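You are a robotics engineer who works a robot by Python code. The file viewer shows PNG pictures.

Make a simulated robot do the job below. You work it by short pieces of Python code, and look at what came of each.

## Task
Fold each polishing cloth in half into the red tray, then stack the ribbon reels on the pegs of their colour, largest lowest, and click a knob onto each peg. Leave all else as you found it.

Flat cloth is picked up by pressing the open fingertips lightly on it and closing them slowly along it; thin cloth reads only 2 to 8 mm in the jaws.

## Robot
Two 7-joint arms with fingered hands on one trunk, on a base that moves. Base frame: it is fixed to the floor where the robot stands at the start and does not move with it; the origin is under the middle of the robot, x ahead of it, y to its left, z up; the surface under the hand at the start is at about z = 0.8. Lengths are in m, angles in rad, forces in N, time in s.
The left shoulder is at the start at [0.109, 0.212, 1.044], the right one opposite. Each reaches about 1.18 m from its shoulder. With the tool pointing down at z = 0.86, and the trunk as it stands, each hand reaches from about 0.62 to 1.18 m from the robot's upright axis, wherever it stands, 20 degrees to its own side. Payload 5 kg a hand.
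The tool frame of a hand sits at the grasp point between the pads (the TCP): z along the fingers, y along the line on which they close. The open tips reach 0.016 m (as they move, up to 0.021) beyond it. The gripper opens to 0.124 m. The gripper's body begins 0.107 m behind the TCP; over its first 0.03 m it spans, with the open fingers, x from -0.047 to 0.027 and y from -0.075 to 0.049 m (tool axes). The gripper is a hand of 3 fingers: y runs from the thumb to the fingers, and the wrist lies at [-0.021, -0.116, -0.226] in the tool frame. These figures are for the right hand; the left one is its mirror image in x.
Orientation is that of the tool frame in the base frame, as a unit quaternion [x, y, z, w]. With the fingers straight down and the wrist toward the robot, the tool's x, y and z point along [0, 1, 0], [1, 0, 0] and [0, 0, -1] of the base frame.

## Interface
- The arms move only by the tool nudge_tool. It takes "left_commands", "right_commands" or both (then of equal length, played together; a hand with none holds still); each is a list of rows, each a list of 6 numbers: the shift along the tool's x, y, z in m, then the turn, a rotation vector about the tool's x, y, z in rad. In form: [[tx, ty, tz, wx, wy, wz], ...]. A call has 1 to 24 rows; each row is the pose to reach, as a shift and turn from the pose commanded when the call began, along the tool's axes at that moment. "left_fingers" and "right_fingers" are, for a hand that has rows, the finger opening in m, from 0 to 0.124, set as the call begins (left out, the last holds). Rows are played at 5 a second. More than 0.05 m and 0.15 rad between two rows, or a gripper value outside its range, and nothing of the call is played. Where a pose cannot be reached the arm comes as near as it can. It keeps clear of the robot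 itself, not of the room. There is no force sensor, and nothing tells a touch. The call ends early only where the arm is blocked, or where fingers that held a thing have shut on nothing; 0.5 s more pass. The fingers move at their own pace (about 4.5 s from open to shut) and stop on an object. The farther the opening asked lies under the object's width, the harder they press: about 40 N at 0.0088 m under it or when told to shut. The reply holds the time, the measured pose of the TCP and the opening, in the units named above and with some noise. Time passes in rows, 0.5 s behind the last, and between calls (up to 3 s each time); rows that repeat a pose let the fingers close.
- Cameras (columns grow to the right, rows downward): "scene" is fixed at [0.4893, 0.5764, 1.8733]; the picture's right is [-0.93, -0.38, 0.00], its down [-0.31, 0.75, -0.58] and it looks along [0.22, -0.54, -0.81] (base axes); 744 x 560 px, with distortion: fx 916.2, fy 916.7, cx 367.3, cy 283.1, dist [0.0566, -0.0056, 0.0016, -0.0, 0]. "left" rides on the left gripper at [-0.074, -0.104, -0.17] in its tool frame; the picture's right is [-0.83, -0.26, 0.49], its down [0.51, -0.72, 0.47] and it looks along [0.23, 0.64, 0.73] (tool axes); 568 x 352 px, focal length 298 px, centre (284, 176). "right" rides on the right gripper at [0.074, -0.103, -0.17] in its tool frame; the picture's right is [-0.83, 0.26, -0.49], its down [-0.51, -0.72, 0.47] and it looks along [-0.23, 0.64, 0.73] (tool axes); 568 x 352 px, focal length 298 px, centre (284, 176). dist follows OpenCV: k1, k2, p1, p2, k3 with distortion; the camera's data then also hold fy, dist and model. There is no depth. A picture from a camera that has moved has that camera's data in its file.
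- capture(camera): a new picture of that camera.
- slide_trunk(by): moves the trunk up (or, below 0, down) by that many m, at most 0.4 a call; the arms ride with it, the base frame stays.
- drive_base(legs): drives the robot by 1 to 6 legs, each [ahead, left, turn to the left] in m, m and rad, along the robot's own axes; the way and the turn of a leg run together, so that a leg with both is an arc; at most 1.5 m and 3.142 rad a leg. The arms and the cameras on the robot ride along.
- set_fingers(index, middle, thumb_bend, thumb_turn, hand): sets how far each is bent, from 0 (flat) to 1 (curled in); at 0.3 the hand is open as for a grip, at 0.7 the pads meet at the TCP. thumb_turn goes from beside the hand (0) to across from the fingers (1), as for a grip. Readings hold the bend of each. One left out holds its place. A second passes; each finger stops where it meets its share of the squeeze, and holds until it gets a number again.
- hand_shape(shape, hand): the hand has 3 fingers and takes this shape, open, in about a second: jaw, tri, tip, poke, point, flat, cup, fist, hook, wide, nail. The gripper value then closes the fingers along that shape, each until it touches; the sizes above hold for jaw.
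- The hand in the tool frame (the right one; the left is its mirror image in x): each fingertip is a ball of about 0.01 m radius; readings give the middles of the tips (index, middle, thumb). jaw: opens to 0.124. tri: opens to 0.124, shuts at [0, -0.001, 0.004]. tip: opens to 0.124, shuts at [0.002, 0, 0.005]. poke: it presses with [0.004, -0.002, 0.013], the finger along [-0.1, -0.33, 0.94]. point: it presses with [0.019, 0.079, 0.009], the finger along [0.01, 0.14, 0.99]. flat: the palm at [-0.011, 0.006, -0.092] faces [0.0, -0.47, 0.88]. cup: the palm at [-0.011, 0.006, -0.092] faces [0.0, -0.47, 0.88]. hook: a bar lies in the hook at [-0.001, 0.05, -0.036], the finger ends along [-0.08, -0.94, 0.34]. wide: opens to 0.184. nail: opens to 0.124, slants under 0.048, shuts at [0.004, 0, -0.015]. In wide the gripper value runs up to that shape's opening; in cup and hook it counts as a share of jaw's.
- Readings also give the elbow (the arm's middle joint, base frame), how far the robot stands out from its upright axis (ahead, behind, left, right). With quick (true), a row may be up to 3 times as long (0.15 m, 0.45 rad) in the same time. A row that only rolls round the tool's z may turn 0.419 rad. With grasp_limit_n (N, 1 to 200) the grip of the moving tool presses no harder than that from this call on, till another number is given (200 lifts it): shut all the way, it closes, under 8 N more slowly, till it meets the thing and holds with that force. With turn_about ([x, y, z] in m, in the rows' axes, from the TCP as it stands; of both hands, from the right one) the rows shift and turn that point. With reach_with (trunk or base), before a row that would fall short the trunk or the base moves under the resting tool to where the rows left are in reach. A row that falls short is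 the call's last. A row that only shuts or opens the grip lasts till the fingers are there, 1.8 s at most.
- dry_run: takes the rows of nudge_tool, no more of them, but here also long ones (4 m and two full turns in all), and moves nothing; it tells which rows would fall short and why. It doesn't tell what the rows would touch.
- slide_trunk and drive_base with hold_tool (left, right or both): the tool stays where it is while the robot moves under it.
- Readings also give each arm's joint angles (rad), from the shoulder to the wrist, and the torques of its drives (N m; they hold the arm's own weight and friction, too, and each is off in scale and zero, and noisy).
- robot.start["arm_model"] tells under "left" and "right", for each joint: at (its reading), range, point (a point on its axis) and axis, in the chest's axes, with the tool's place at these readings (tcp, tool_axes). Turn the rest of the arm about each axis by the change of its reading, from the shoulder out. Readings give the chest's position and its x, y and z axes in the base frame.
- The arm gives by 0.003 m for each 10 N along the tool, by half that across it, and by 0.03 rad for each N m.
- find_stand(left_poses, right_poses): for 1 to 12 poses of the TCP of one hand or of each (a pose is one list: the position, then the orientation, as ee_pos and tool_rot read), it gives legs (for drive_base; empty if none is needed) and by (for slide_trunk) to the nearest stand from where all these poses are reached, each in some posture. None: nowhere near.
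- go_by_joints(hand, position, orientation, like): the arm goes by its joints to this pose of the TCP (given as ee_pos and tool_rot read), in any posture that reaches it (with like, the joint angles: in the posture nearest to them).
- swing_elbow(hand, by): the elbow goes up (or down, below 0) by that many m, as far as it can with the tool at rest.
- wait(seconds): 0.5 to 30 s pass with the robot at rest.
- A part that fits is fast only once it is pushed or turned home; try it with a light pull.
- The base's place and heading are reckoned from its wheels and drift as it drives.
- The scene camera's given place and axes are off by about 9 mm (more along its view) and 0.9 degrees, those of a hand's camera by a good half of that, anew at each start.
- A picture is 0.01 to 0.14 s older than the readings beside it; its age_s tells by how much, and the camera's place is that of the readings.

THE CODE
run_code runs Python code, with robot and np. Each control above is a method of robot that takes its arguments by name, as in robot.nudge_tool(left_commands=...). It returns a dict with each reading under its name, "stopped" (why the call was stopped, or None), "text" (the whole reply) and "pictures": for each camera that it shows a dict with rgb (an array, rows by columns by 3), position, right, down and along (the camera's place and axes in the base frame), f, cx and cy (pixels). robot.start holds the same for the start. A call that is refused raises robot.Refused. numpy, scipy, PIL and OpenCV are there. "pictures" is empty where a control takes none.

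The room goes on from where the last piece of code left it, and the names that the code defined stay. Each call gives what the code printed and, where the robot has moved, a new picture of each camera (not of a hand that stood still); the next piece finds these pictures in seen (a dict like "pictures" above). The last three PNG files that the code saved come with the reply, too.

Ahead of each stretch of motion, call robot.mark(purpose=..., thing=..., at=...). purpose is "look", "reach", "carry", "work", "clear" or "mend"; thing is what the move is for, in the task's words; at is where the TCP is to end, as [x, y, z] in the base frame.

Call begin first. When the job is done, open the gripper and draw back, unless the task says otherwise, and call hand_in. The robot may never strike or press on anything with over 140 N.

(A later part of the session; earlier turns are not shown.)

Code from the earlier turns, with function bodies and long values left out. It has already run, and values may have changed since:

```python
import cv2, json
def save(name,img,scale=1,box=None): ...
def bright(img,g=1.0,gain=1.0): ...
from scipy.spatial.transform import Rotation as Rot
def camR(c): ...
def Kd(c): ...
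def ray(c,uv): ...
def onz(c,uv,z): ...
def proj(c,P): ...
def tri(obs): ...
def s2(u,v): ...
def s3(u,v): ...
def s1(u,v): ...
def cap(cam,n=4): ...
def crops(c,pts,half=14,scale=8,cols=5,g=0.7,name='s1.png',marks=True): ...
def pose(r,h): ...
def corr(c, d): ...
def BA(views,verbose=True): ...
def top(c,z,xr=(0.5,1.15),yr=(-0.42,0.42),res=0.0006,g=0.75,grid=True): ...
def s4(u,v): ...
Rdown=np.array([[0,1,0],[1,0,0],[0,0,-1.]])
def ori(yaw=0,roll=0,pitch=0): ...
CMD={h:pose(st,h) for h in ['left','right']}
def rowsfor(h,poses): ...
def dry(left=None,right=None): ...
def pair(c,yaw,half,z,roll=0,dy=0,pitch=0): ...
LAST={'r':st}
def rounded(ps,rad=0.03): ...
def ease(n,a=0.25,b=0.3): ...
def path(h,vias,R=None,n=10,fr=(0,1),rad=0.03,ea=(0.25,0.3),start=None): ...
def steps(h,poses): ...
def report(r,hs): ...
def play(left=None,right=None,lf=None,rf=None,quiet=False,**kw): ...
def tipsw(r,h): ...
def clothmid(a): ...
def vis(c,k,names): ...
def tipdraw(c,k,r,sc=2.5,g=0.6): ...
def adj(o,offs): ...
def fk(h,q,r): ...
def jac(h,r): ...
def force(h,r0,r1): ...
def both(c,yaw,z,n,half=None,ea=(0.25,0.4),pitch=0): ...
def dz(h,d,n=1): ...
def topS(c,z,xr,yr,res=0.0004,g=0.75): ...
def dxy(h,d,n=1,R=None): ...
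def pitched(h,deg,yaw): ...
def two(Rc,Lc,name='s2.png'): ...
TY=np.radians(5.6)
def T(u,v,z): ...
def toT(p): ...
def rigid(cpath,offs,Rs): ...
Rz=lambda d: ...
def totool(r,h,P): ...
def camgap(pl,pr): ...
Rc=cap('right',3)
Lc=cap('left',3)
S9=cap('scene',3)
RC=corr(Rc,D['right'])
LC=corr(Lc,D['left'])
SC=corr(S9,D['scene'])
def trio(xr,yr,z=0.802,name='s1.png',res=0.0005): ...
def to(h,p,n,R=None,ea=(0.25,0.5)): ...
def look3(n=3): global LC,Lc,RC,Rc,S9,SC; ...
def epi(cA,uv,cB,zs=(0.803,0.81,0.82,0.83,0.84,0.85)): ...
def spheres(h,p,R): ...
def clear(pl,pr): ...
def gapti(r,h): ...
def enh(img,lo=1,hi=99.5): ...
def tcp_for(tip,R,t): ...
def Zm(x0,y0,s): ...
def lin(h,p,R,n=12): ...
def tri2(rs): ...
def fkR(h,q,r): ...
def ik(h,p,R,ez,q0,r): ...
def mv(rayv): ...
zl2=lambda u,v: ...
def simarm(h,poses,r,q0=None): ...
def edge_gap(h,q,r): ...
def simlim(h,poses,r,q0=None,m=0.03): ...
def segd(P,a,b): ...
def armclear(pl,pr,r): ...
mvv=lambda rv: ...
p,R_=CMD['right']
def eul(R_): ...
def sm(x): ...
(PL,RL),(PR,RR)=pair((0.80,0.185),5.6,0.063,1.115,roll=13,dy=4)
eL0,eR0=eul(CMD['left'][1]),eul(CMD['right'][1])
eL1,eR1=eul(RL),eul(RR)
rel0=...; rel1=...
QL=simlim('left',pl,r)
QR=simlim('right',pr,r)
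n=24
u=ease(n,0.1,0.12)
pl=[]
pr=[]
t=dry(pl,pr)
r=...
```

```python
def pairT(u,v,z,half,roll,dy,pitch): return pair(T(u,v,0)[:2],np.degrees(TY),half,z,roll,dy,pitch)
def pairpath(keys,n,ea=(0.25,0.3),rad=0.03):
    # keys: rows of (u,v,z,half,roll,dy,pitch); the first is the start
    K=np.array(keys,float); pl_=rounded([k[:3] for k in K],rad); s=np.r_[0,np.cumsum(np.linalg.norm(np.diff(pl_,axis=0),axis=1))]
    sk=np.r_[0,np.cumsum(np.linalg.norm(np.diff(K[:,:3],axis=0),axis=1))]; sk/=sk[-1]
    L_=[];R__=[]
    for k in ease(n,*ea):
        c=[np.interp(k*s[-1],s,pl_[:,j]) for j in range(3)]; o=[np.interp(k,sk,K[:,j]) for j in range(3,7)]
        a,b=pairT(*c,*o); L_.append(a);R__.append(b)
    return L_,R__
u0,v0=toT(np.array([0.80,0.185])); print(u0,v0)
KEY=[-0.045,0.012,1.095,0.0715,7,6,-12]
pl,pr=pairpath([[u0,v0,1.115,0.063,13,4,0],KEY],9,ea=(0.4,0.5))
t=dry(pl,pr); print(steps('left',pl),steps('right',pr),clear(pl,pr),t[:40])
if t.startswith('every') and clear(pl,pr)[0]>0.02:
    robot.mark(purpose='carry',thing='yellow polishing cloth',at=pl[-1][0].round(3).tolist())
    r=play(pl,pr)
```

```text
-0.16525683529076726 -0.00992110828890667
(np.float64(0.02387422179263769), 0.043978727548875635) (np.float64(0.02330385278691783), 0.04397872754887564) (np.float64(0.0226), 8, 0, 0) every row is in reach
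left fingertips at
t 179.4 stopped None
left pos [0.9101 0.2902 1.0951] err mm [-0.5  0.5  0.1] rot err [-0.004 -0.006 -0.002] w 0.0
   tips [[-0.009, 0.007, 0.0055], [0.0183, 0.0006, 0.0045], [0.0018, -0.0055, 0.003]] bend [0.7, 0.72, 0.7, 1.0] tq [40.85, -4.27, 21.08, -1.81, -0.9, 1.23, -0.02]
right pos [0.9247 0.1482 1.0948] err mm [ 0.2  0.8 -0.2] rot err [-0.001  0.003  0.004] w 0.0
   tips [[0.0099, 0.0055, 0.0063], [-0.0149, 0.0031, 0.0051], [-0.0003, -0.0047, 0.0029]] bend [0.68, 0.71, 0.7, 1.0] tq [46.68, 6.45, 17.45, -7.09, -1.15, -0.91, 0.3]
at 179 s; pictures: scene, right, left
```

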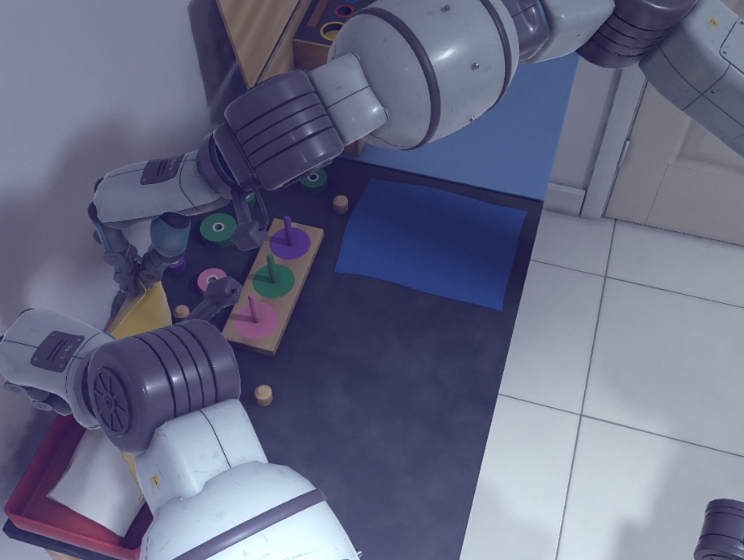

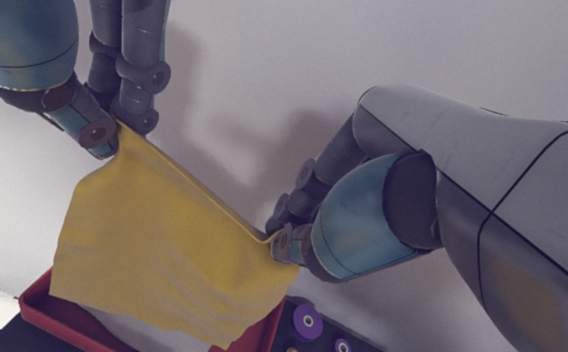

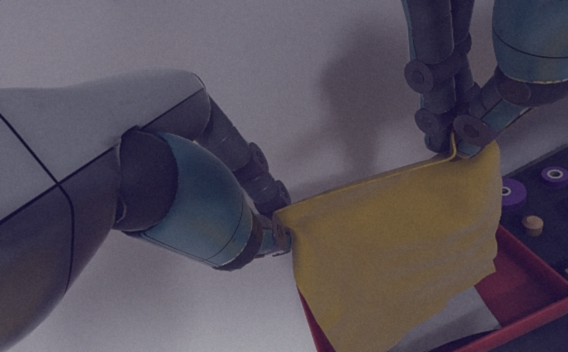

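```python
look3(3); two(Rc,Lc); save('s1.png',bright(S9['rgb'],0.8)[250:560,0:330],4)
```

```text
at 181 s; pictures: s2.png, s1.png
```

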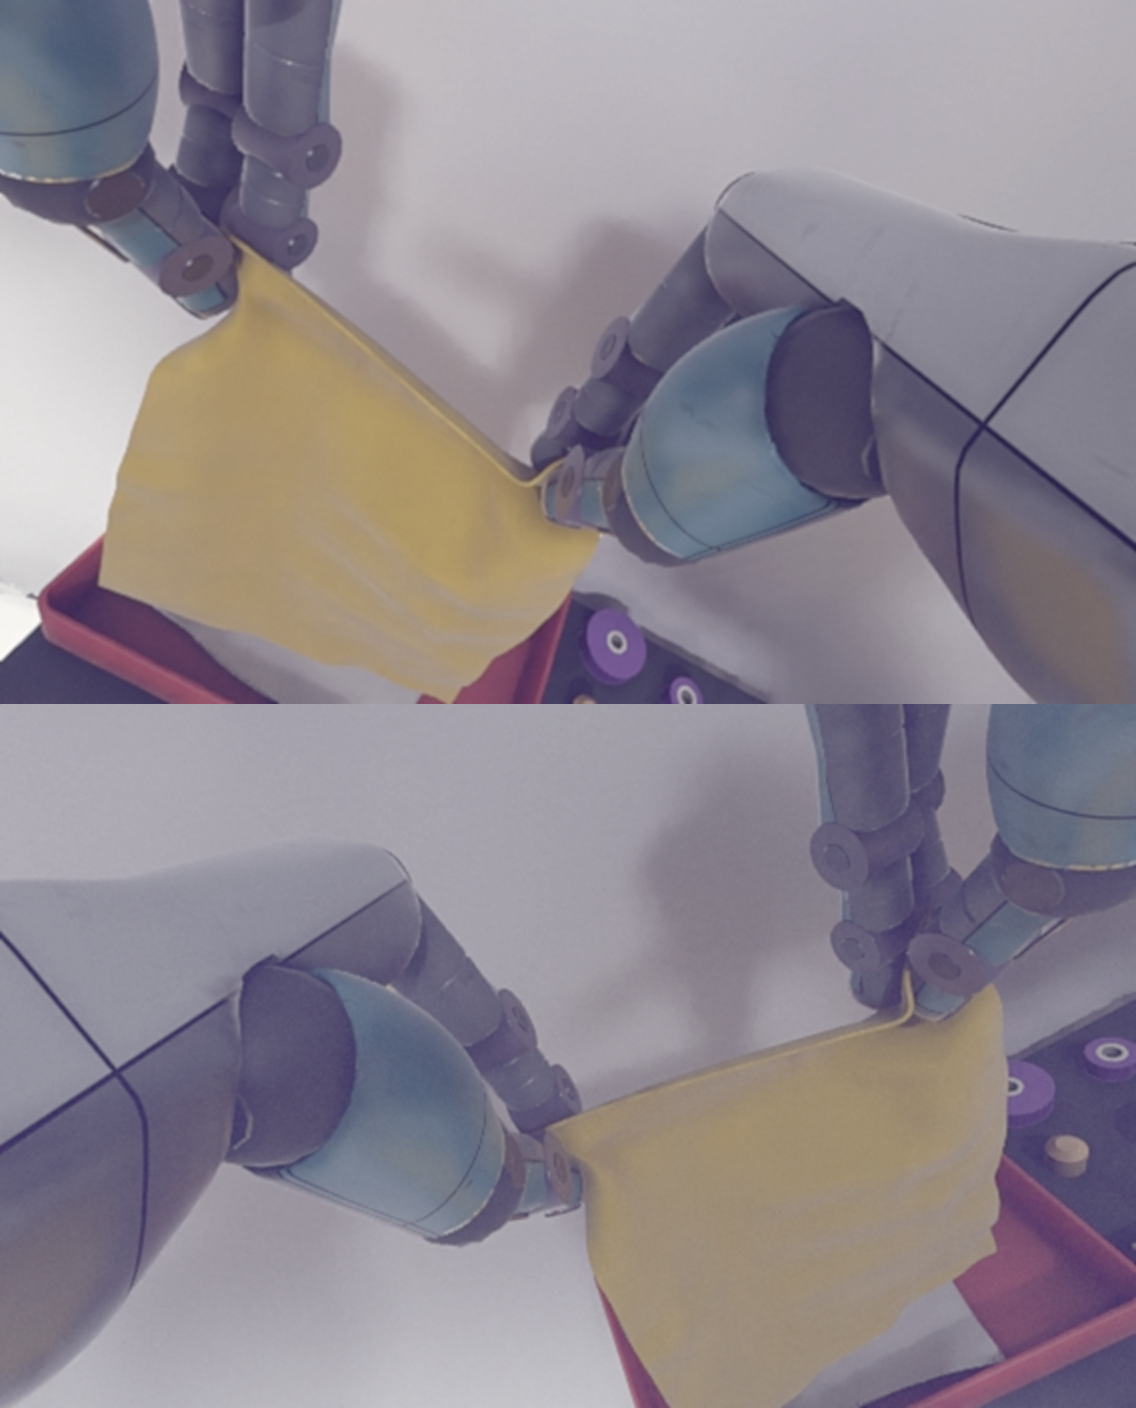

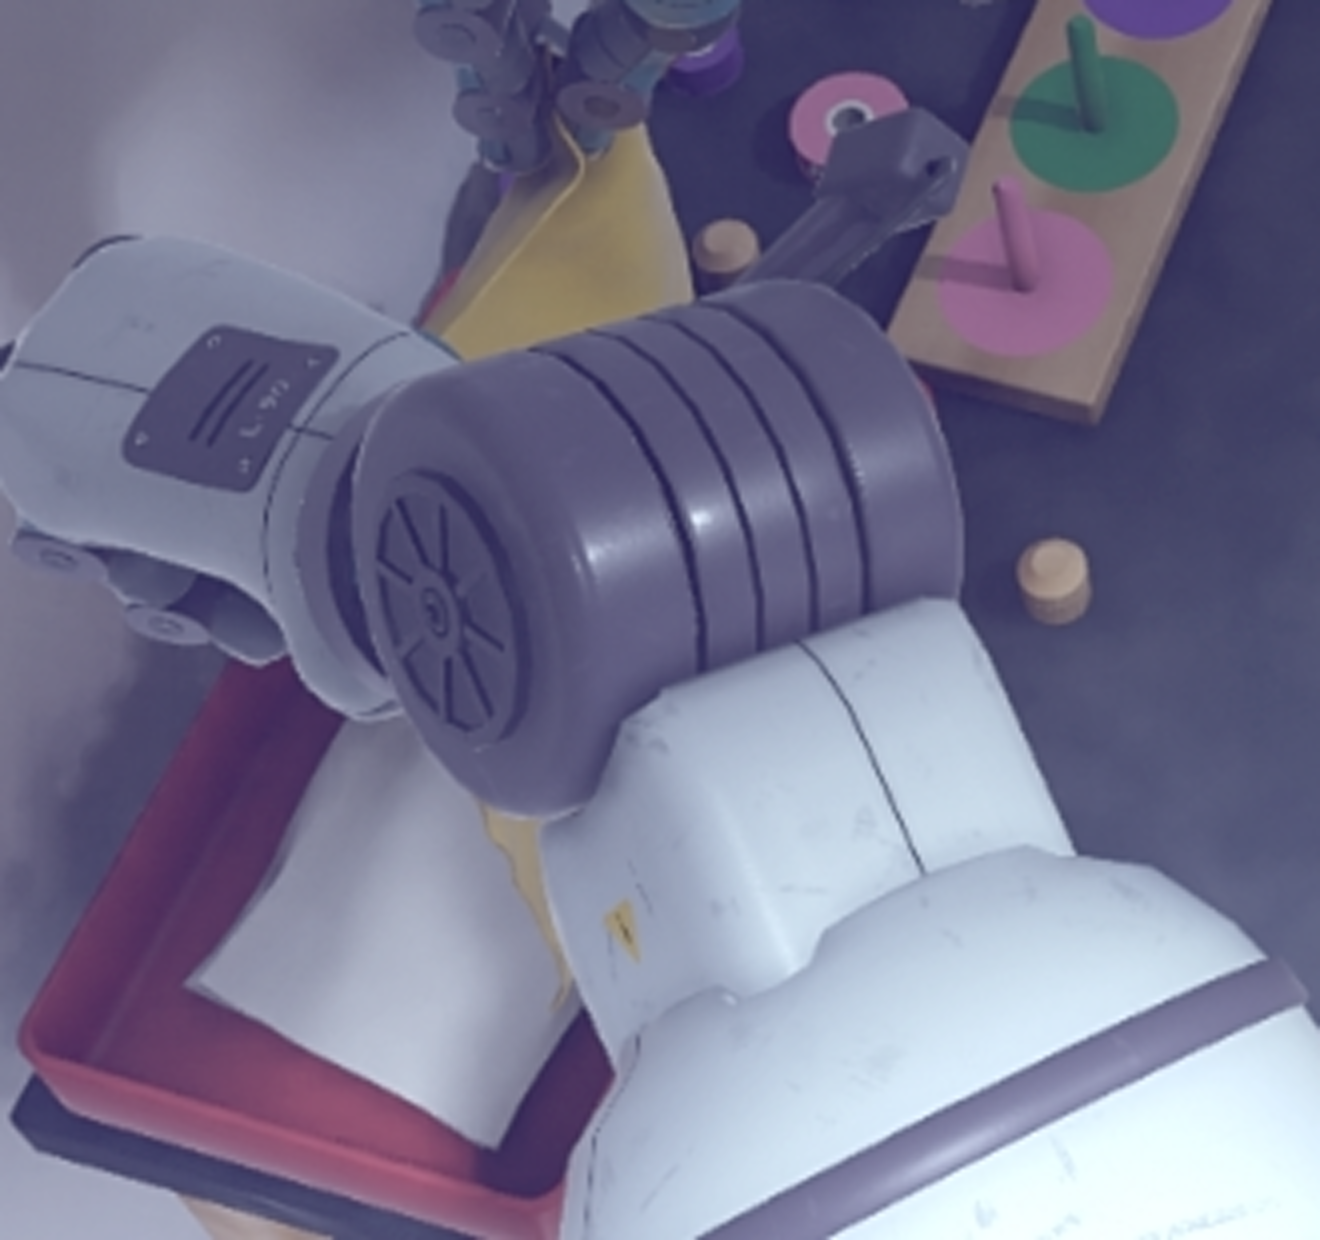

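```python
look3(2); two(Rc,Lc); save('s1.png',bright(S9['rgb'],0.8)[250:560,0:330],4)
h2=lambda u,v:((u+0.5)/2-0.5,(v+0.5)/2-0.5)
for nm,o in [('bl',[(RC,h2(100,585)),(SC,(555/4,250+1010/4))]),('br',[(RC,h2(455,703)),(LC,h2(997,546))])]:
    p,e=tri(o); print(nm,p.round(4),toT(p).round(4),np.round(e,4))
for p in [(1.012,0.132),(1.013,0.318),(0.906,0.325),(0.900,0.137)]: print(toT(p))
for uv in [(190,985),(497,1148)]: print(toT(onz(SC,(uv[0]/4,250+uv[1]/4),0.813)))
```

```text
bl [0.8758 0.3072 0.8983] [-0.0779  0.1043] [0.001 0.001]
br [0.9302 0.1211 0.8706] [-0.0419 -0.0862] [0.0014 0.0014]
[ 0.0406 -0.0834]
[0.0597 0.1017]
[-0.0461  0.1191]
[-0.0704 -0.0675]
[0.0609 0.1004]
[-0.0495  0.1209]
at 184 s; pictures: s2.png, s1.png
```

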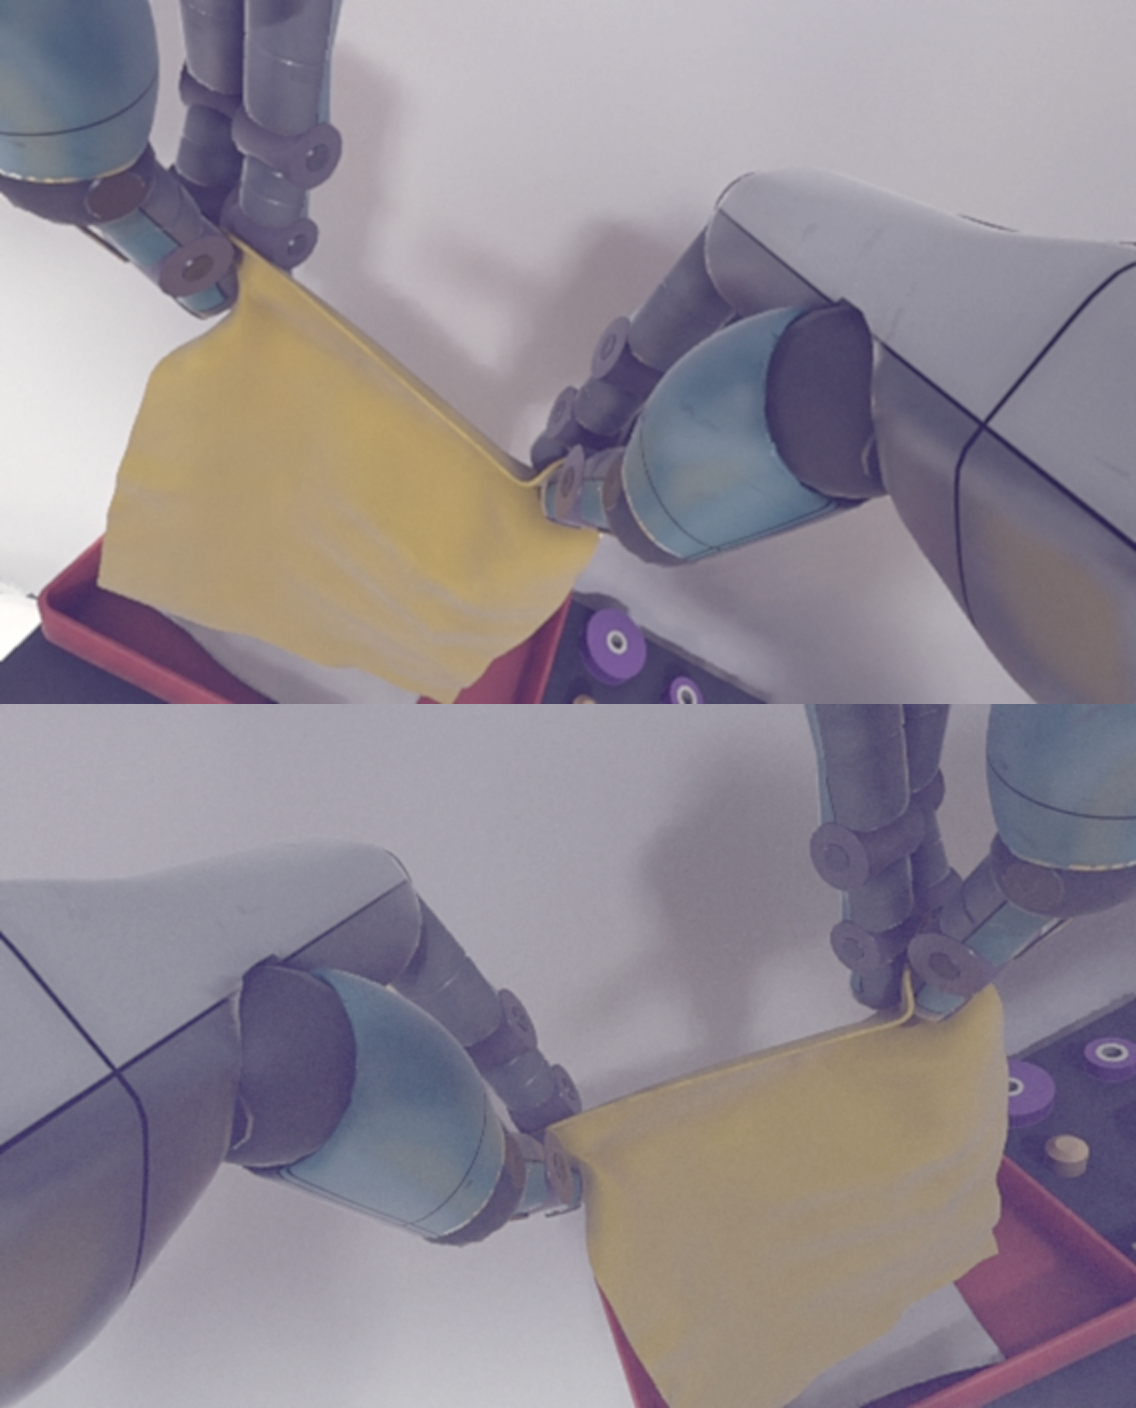

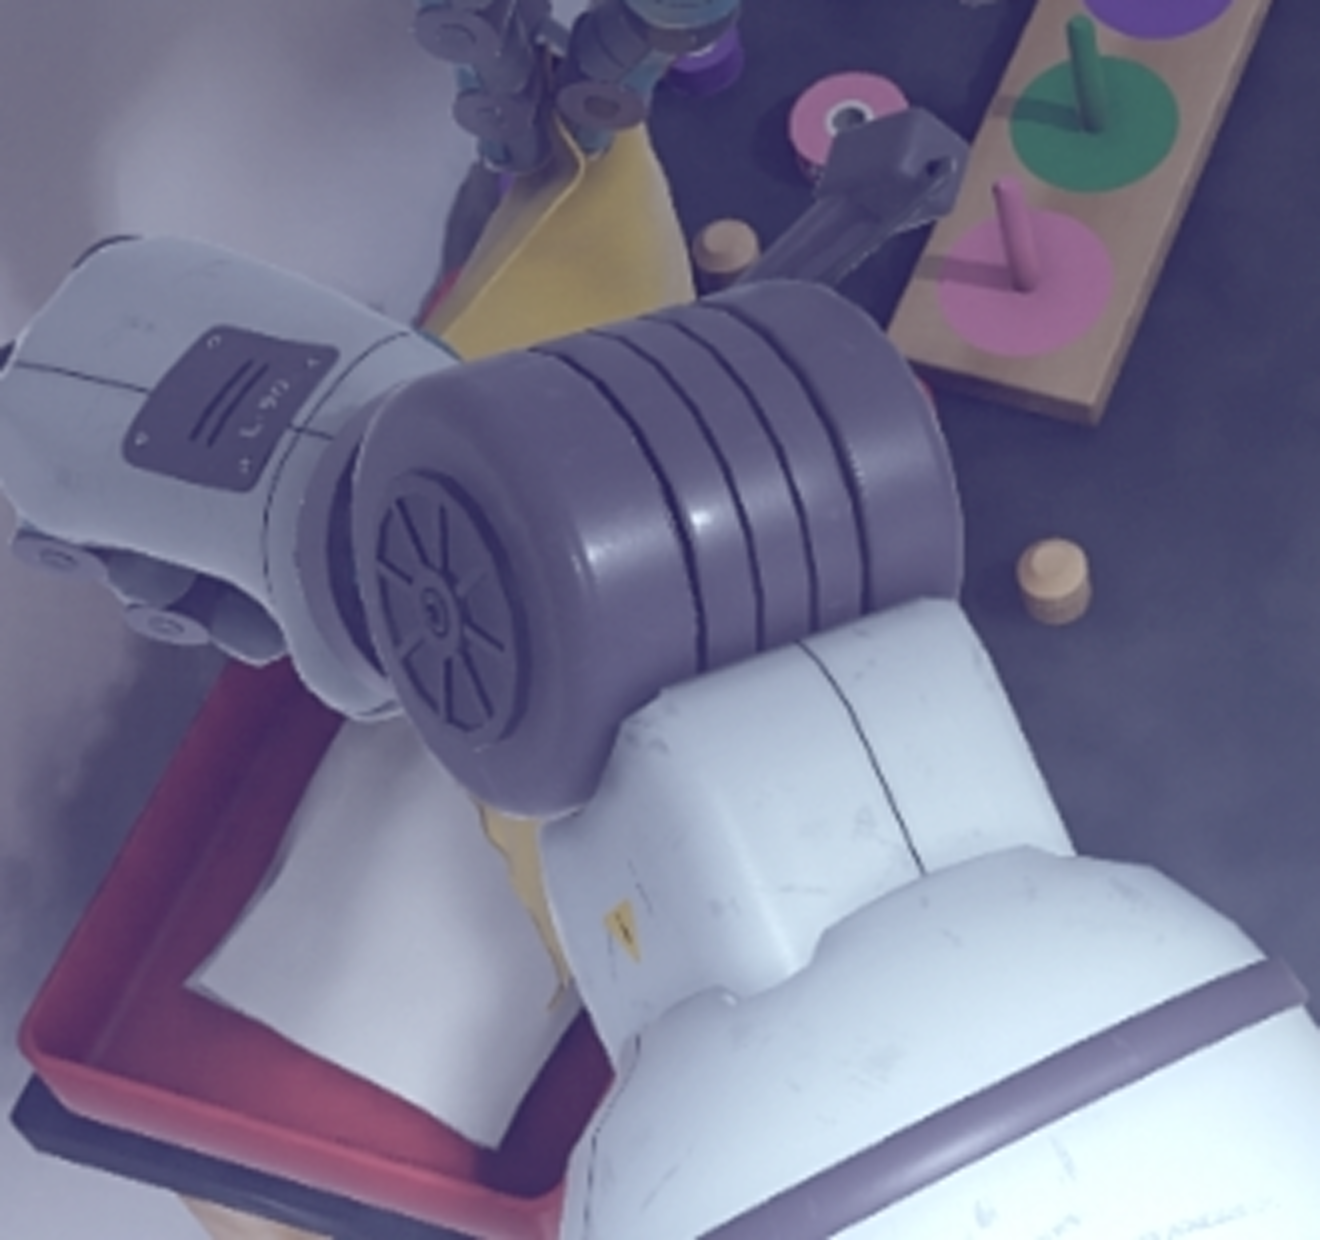

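```python
K1=[0.056,0.012,0.936,0.0715,7,6,-22]
pl,pr=pairpath([KEY,[-0.064,0.012,1.052,0.0715,7,6,-12],[-0.05,0.012,1.03,0.0715,7,6,-13],K1],15,ea=(0.2,0.3),rad=0.015)
t=dry(pl,pr); print(steps('left',pl),steps('right',pr),clear(pl,pr),t[:40])
r=LAST['r']
for h,ps in [('left',pl),('right',pr)]:
    q=simlim(h,ps,r)[-1]; print(fk(h,q,r)[1][3].round(2),edge_gap(h,q,r))
if t.startswith('every'):
    robot.mark(purpose='work',thing='yellow polishing cloth',at=pl[-1][0].round(3).tolist())
    r=play(pl,pr); print(r['left_elbow'],r['right_elbow'])
    look3(3); two(Rc,Lc); save('s1.png',bright(S9['rgb'],0.8)[250:560,0:330],4)
```

```text
(np.float64(0.018426515056574198), 0.02065705558573871) (np.float64(0.018426515056574198), 0.020657055585738722) (np.float64(0.0209), 14, 0, 0) every row is in reach
left fingertips at
[0.44 0.56 1.06] 0.296
[ 0.58 -0.27  1.13] 0.304
t 187.1 stopped None
left pos [1.0119 0.3    0.9357] err mm [ 0.8  0.4 -0.3] rot err [-0.004 -0.006 -0.004] w 0.0
   tips [[-0.009, 0.007, 0.0055], [0.0183, 0.0006, 0.0045], [0.0018, -0.0055, 0.003]] bend [0.7, 0.72, 0.7, 1.0] tq [45.5, 0.9, 22.03, 0.4, -0.81, 1.26, 0.06]
right pos [1.0254 0.159  0.9359] err mm [ 0.4  1.8 -0.1] rot err [ 0.001 -0.    -0.001] w 0.0
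   tips [[0.0099, 0.0055, 0.0063], [-0.0149, 0.0031, 0.0051], [-0.0003, -0.0047, 0.0029]] bend [0.68, 0.71, 0.7, 1.0] tq [52.22, 5.42, 17.94, -4.86, -1.08, -0.67, 0.39]
[0.436, 0.562, 1.0589] [0.5769, -0.2708, 1.1301]
at 187 s; pictures: scene, right, left, s2.png, s1.png
```

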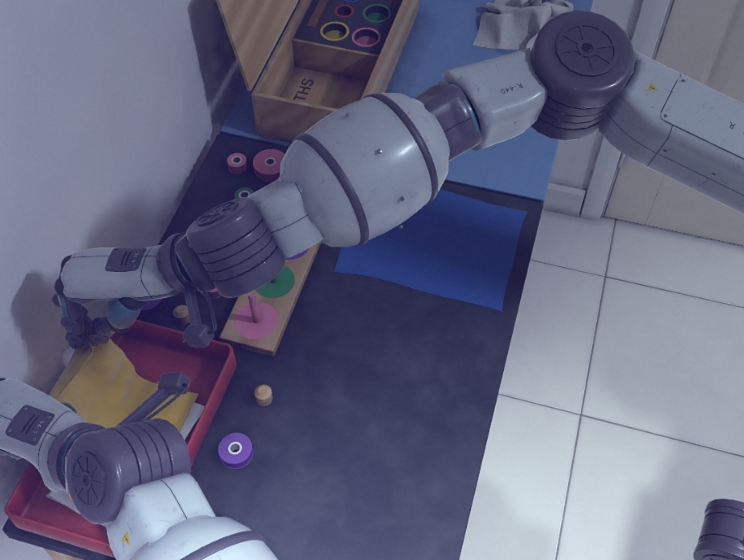

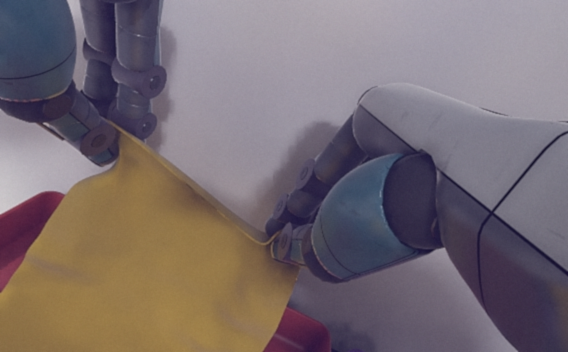

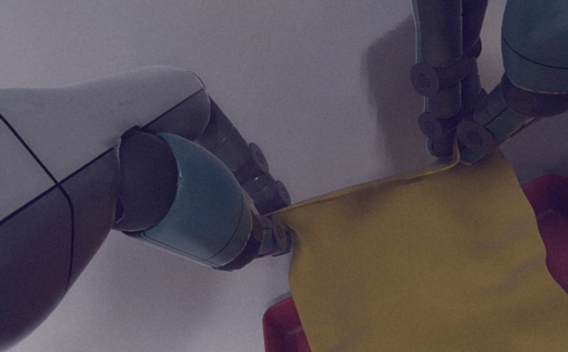

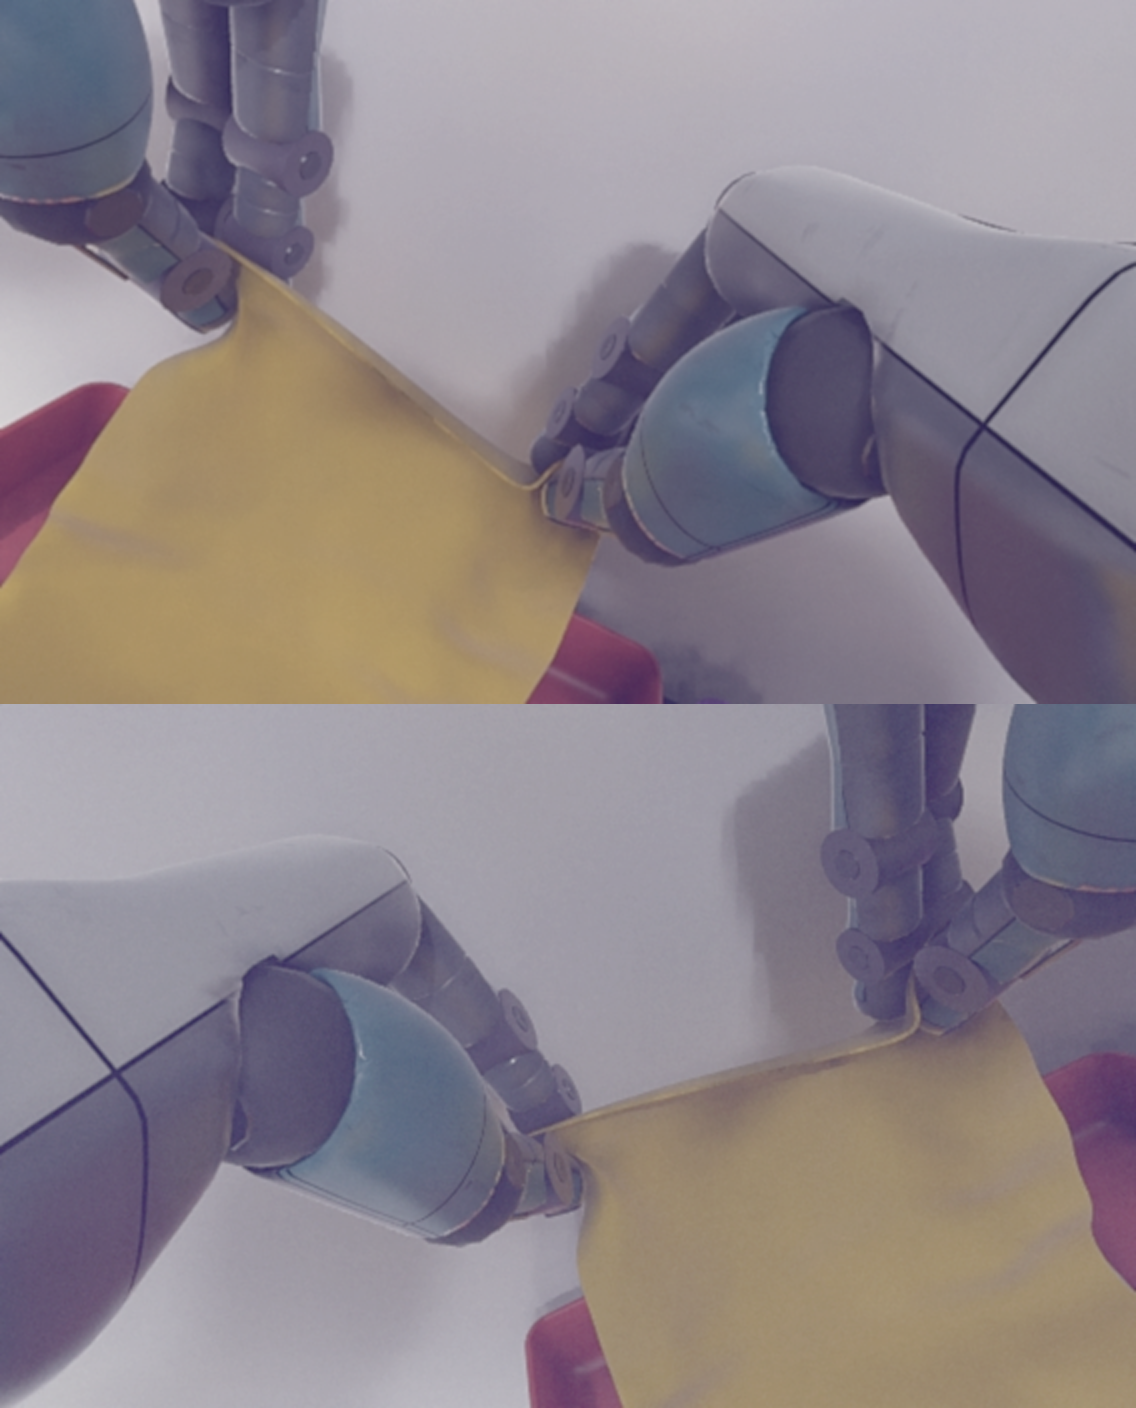

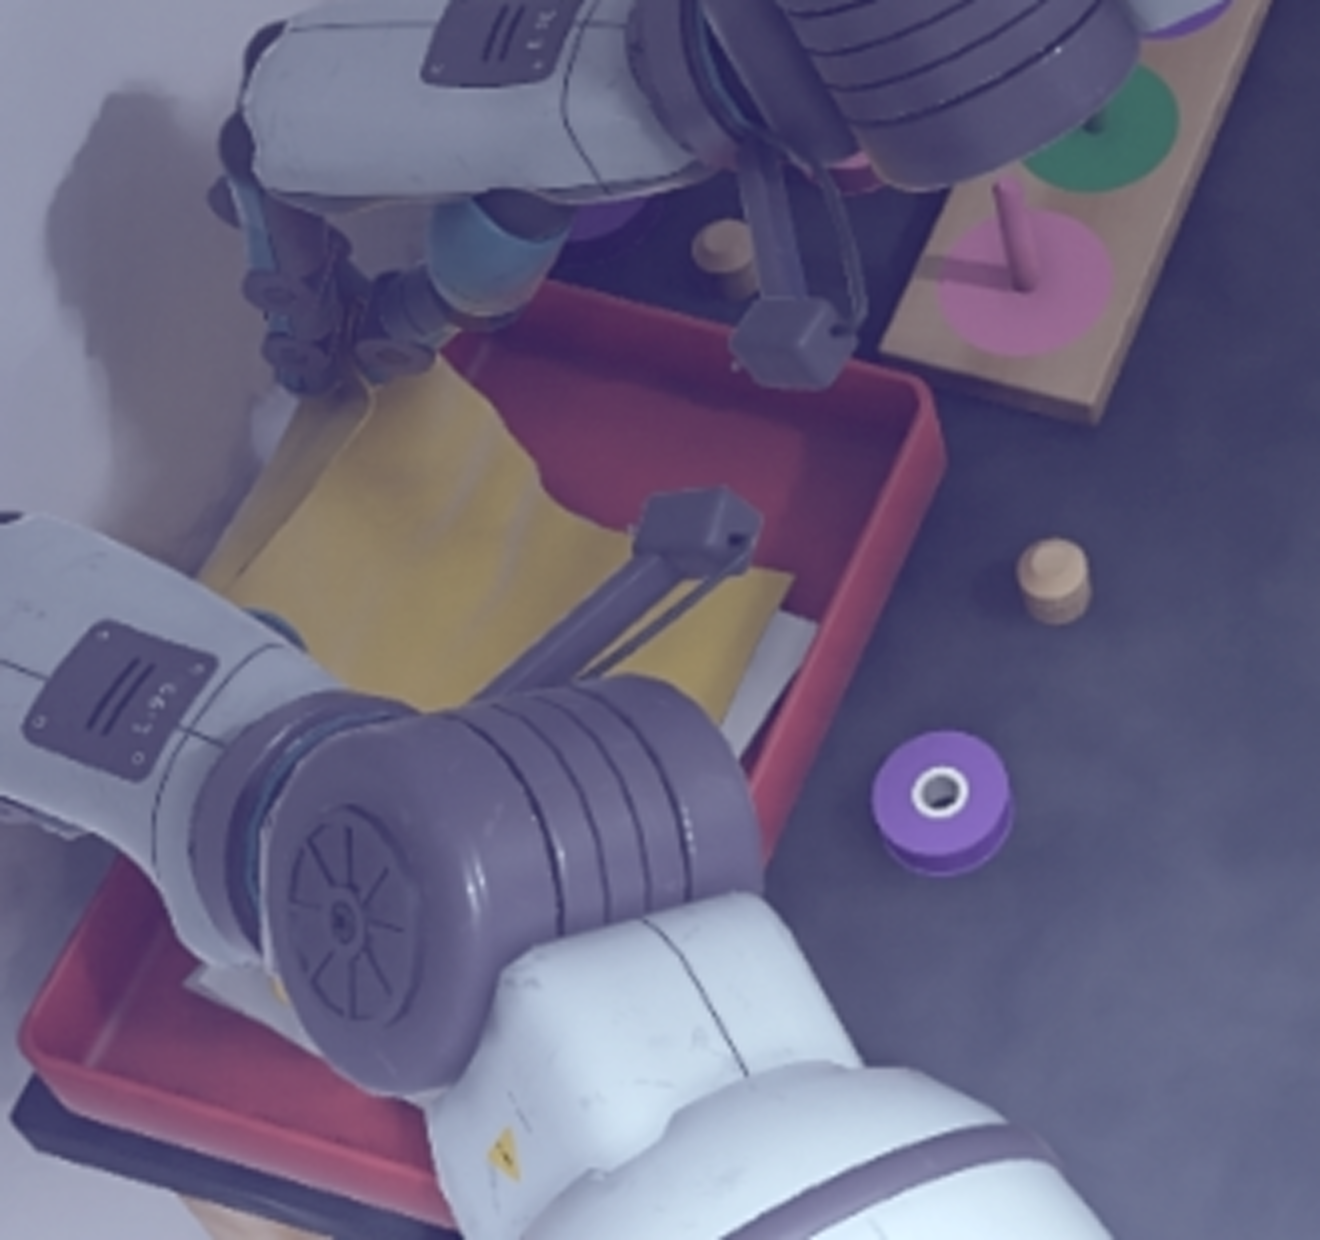

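```python
for uv in [(793,575),(722,722)]: print(toT(onz(SC,(uv[0]/4,250+uv[1]/4),0.812)))
K2=[-0.012,0.012,0.862,0.0715,7,6,-8]
pl,pr=pairpath([K1,[0.035,0.012,0.908,0.0715,7,6,-18],K2],8,ea=(0.25,0.3),rad=0.03)
t=dry(pl,pr); print(steps('left',pl),clear(pl,pr),t[:40])
if t.startswith('every'):
    robot.mark(purpose='work',thing='yellow polishing cloth',at=pl[-1][0].round(3).tolist())
    r=play(pl,pr)
    look3(3); two(Rc,Lc); trio((0.86,1.08),(0.05,0.37),z=0.815,res=0.0006)
```

```text
[-0.0585 -0.0795]
[-0.0573 -0.0245]
(np.float64(0.016919497789141424), 0.04495142772618079) (np.float64(0.0211), 0, 0, 0) every row is in reach
left fingertips at
t 189.3 stopped None
left pos [0.9438 0.2935 0.8624] err mm [0.4 0.6 0.4] rot err [ 0.002 -0.007  0.   ] w 0.0
   tips [[-0.009, 0.007, 0.0055], [0.0183, 0.0006, 0.0045], [0.0018, -0.0055, 0.003]] bend [0.7, 0.72, 0.7, 1.0] tq [43.63, 0.82, 22.58, 0.42, -0.67, 0.8, -0.13]
right pos [0.9577 0.1518 0.8617] err mm [ 0.3  1.2 -0.3] rot err [ 0.002  0.001 -0.   ] w 0.0
   tips [[0.0099, 0.0055, 0.0063], [-0.0149, 0.0031, 0.0051], [-0.0003, -0.0047, 0.0029]] bend [0.67, 0.71, 0.7, 1.0] tq [50.16, 3.97, 18.92, -5.0, -0.79, -0.61, 0.27]
at 189 s; pictures: scene, right, left, s2.png, s1.png
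```

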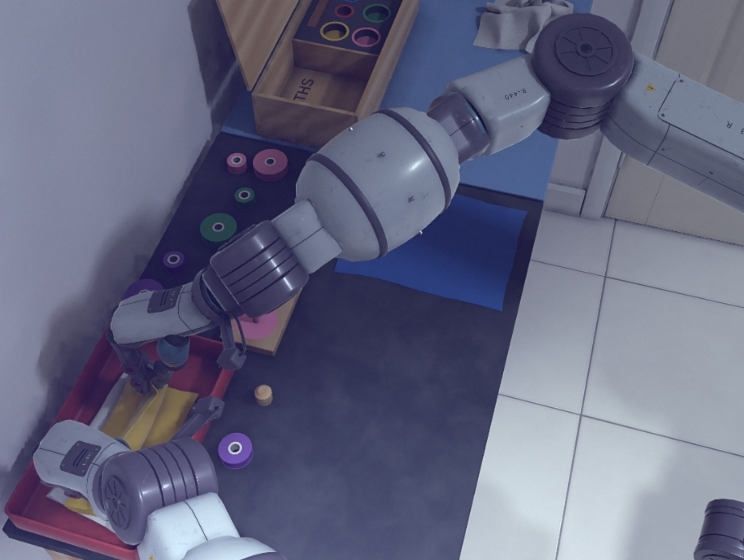

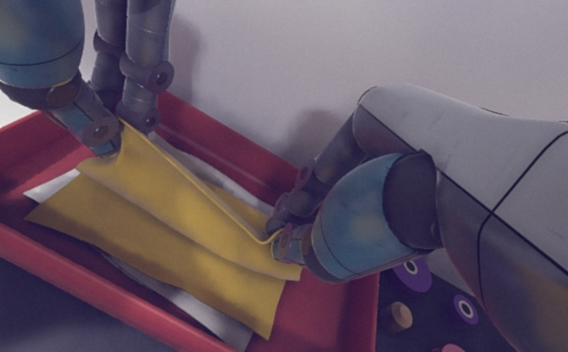

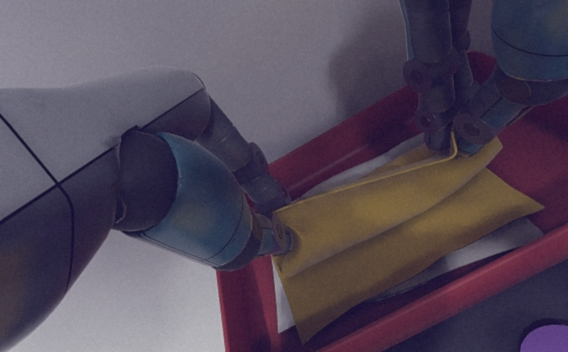

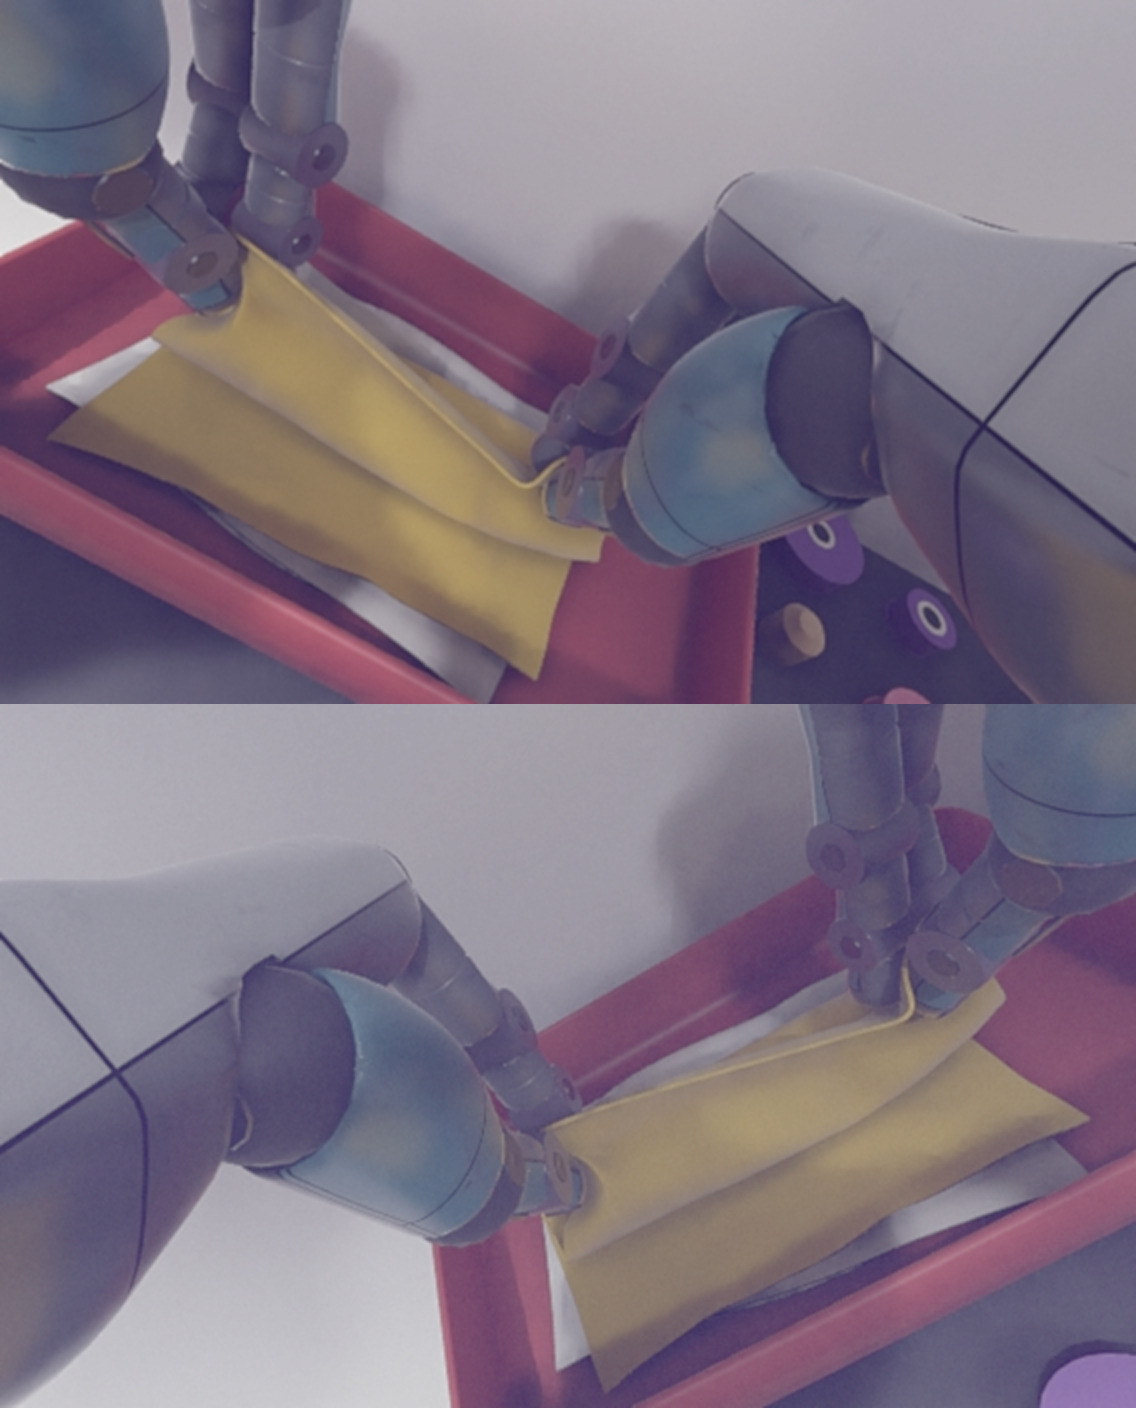

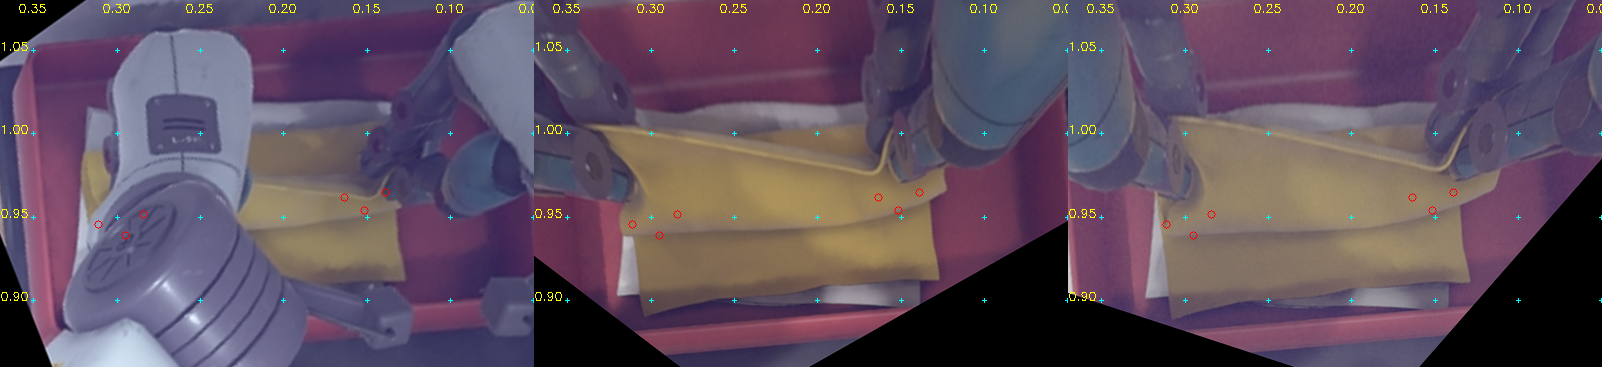

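```python
for nm,a,b in [('br',(538,680),(1090,416)),('bl',(48,438),(607,688)),('bulgeR',(602,562),(1005,292)),('bulgeL',(152,335),(565,555))]:
    p,e=tri([(RC,h2(*a)),(LC,h2(*b))]); print(nm,toT(p).round(4),round(p[2],4),np.round(e,4))
for p in [(1.005,0.15),(1.0,0.21),(0.99,0.318)]: print(toT(p))
save('s1.png',enh(S9['rgb'][350:540,20:230]),6)
```

```text
br [-0.0554 -0.0822] 0.8044 [0.0009 0.0009]
bl [-0.059   0.1071] 0.8008 [0.0006 0.0006]
bulgeR [-0.019  -0.0829] 0.8357 [0.0001 0.0001]
bulgeL [-0.0234  0.0978] 0.8313 [0. 0.]
[ 0.0353 -0.0648]
[ 0.0362 -0.0046]
[0.0368 0.1039]
at 189 s; pictures: s1.png
```

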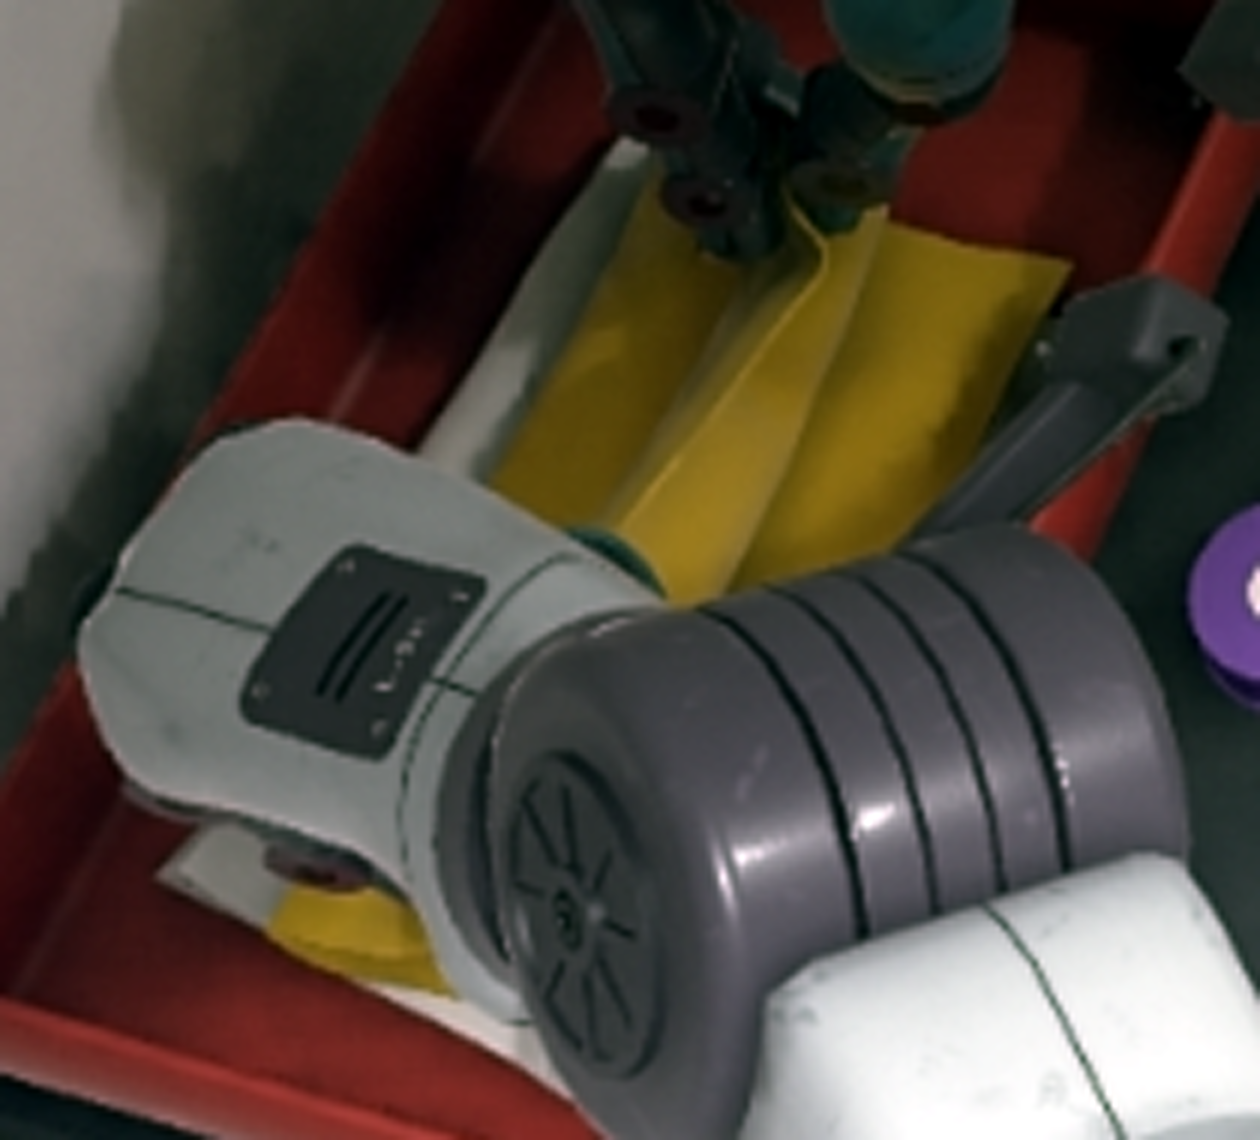

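```python
H=0.0715
Ka=[0.063,0.012,0.902,H,7,6,-22]
pl,pr=pairpath([K2,[0.005,0.012,0.915,H,7,6,-14],[0.055,0.012,0.935,H,7,6,-22],Ka],11,ea=(0.25,0.25),rad=0.025)
K3=[-0.016,0.012,0.866,H,7,6,-8]
a,b=pairpath([Ka,[0.02,0.012,0.897,H,7,6,-16],K3],7,ea=(0.3,0.3),rad=0.03); pl+=a; pr+=b
t=dry(pl,pr); print(steps('left',pl),clear(pl,pr),t[:40])
if t.startswith('every'):
    robot.mark(purpose='work',thing='yellow polishing cloth',at=pl[-1][0].round(3).tolist())
    r=play(pl,pr)
    look3(3); two(Rc,Lc); trio((0.86,1.08),(0.05,0.37),z=0.815,res=0.0006)
    save('s3.png',enh(S9['rgb'][350:540,20:230]),6)
```

```text
(np.float64(0.017669595606910057), 0.052920453658794255) (np.float64(0.0209), 7, 0, 0) every row is in reach
left fingertips at
t 193.4 stopped None
left pos [0.9405 0.2927 0.8659] err mm [ 1.1  0.2 -0.1] rot err [-0.003 -0.007 -0.003] w 0.0
   tips [[-0.009, 0.007, 0.0055], [0.0183, 0.0006, 0.0045], [0.0018, -0.0055, 0.003]] bend [0.7, 0.72, 0.7, 1.0] tq [43.88, 0.18, 22.69, -0.19, -0.6, 0.92, -0.18]
right pos [0.9533 0.1515 0.866 ] err mm [-0.1  1.3  0. ] rot err [-0.001 -0.003  0.004] w 0.0
   tips [[0.0099, 0.0055, 0.0063], [-0.0149, 0.0031, 0.0051], [-0.0003, -0.0047, 0.0029]] bend [0.67, 0.71, 0.7, 1.0] tq [50.36, 3.68, 18.77, -4.55, -0.81, -0.69, 0.27]
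at 193 s; pictures: scene, right, left, s2.png, s1.png, s3.png
```

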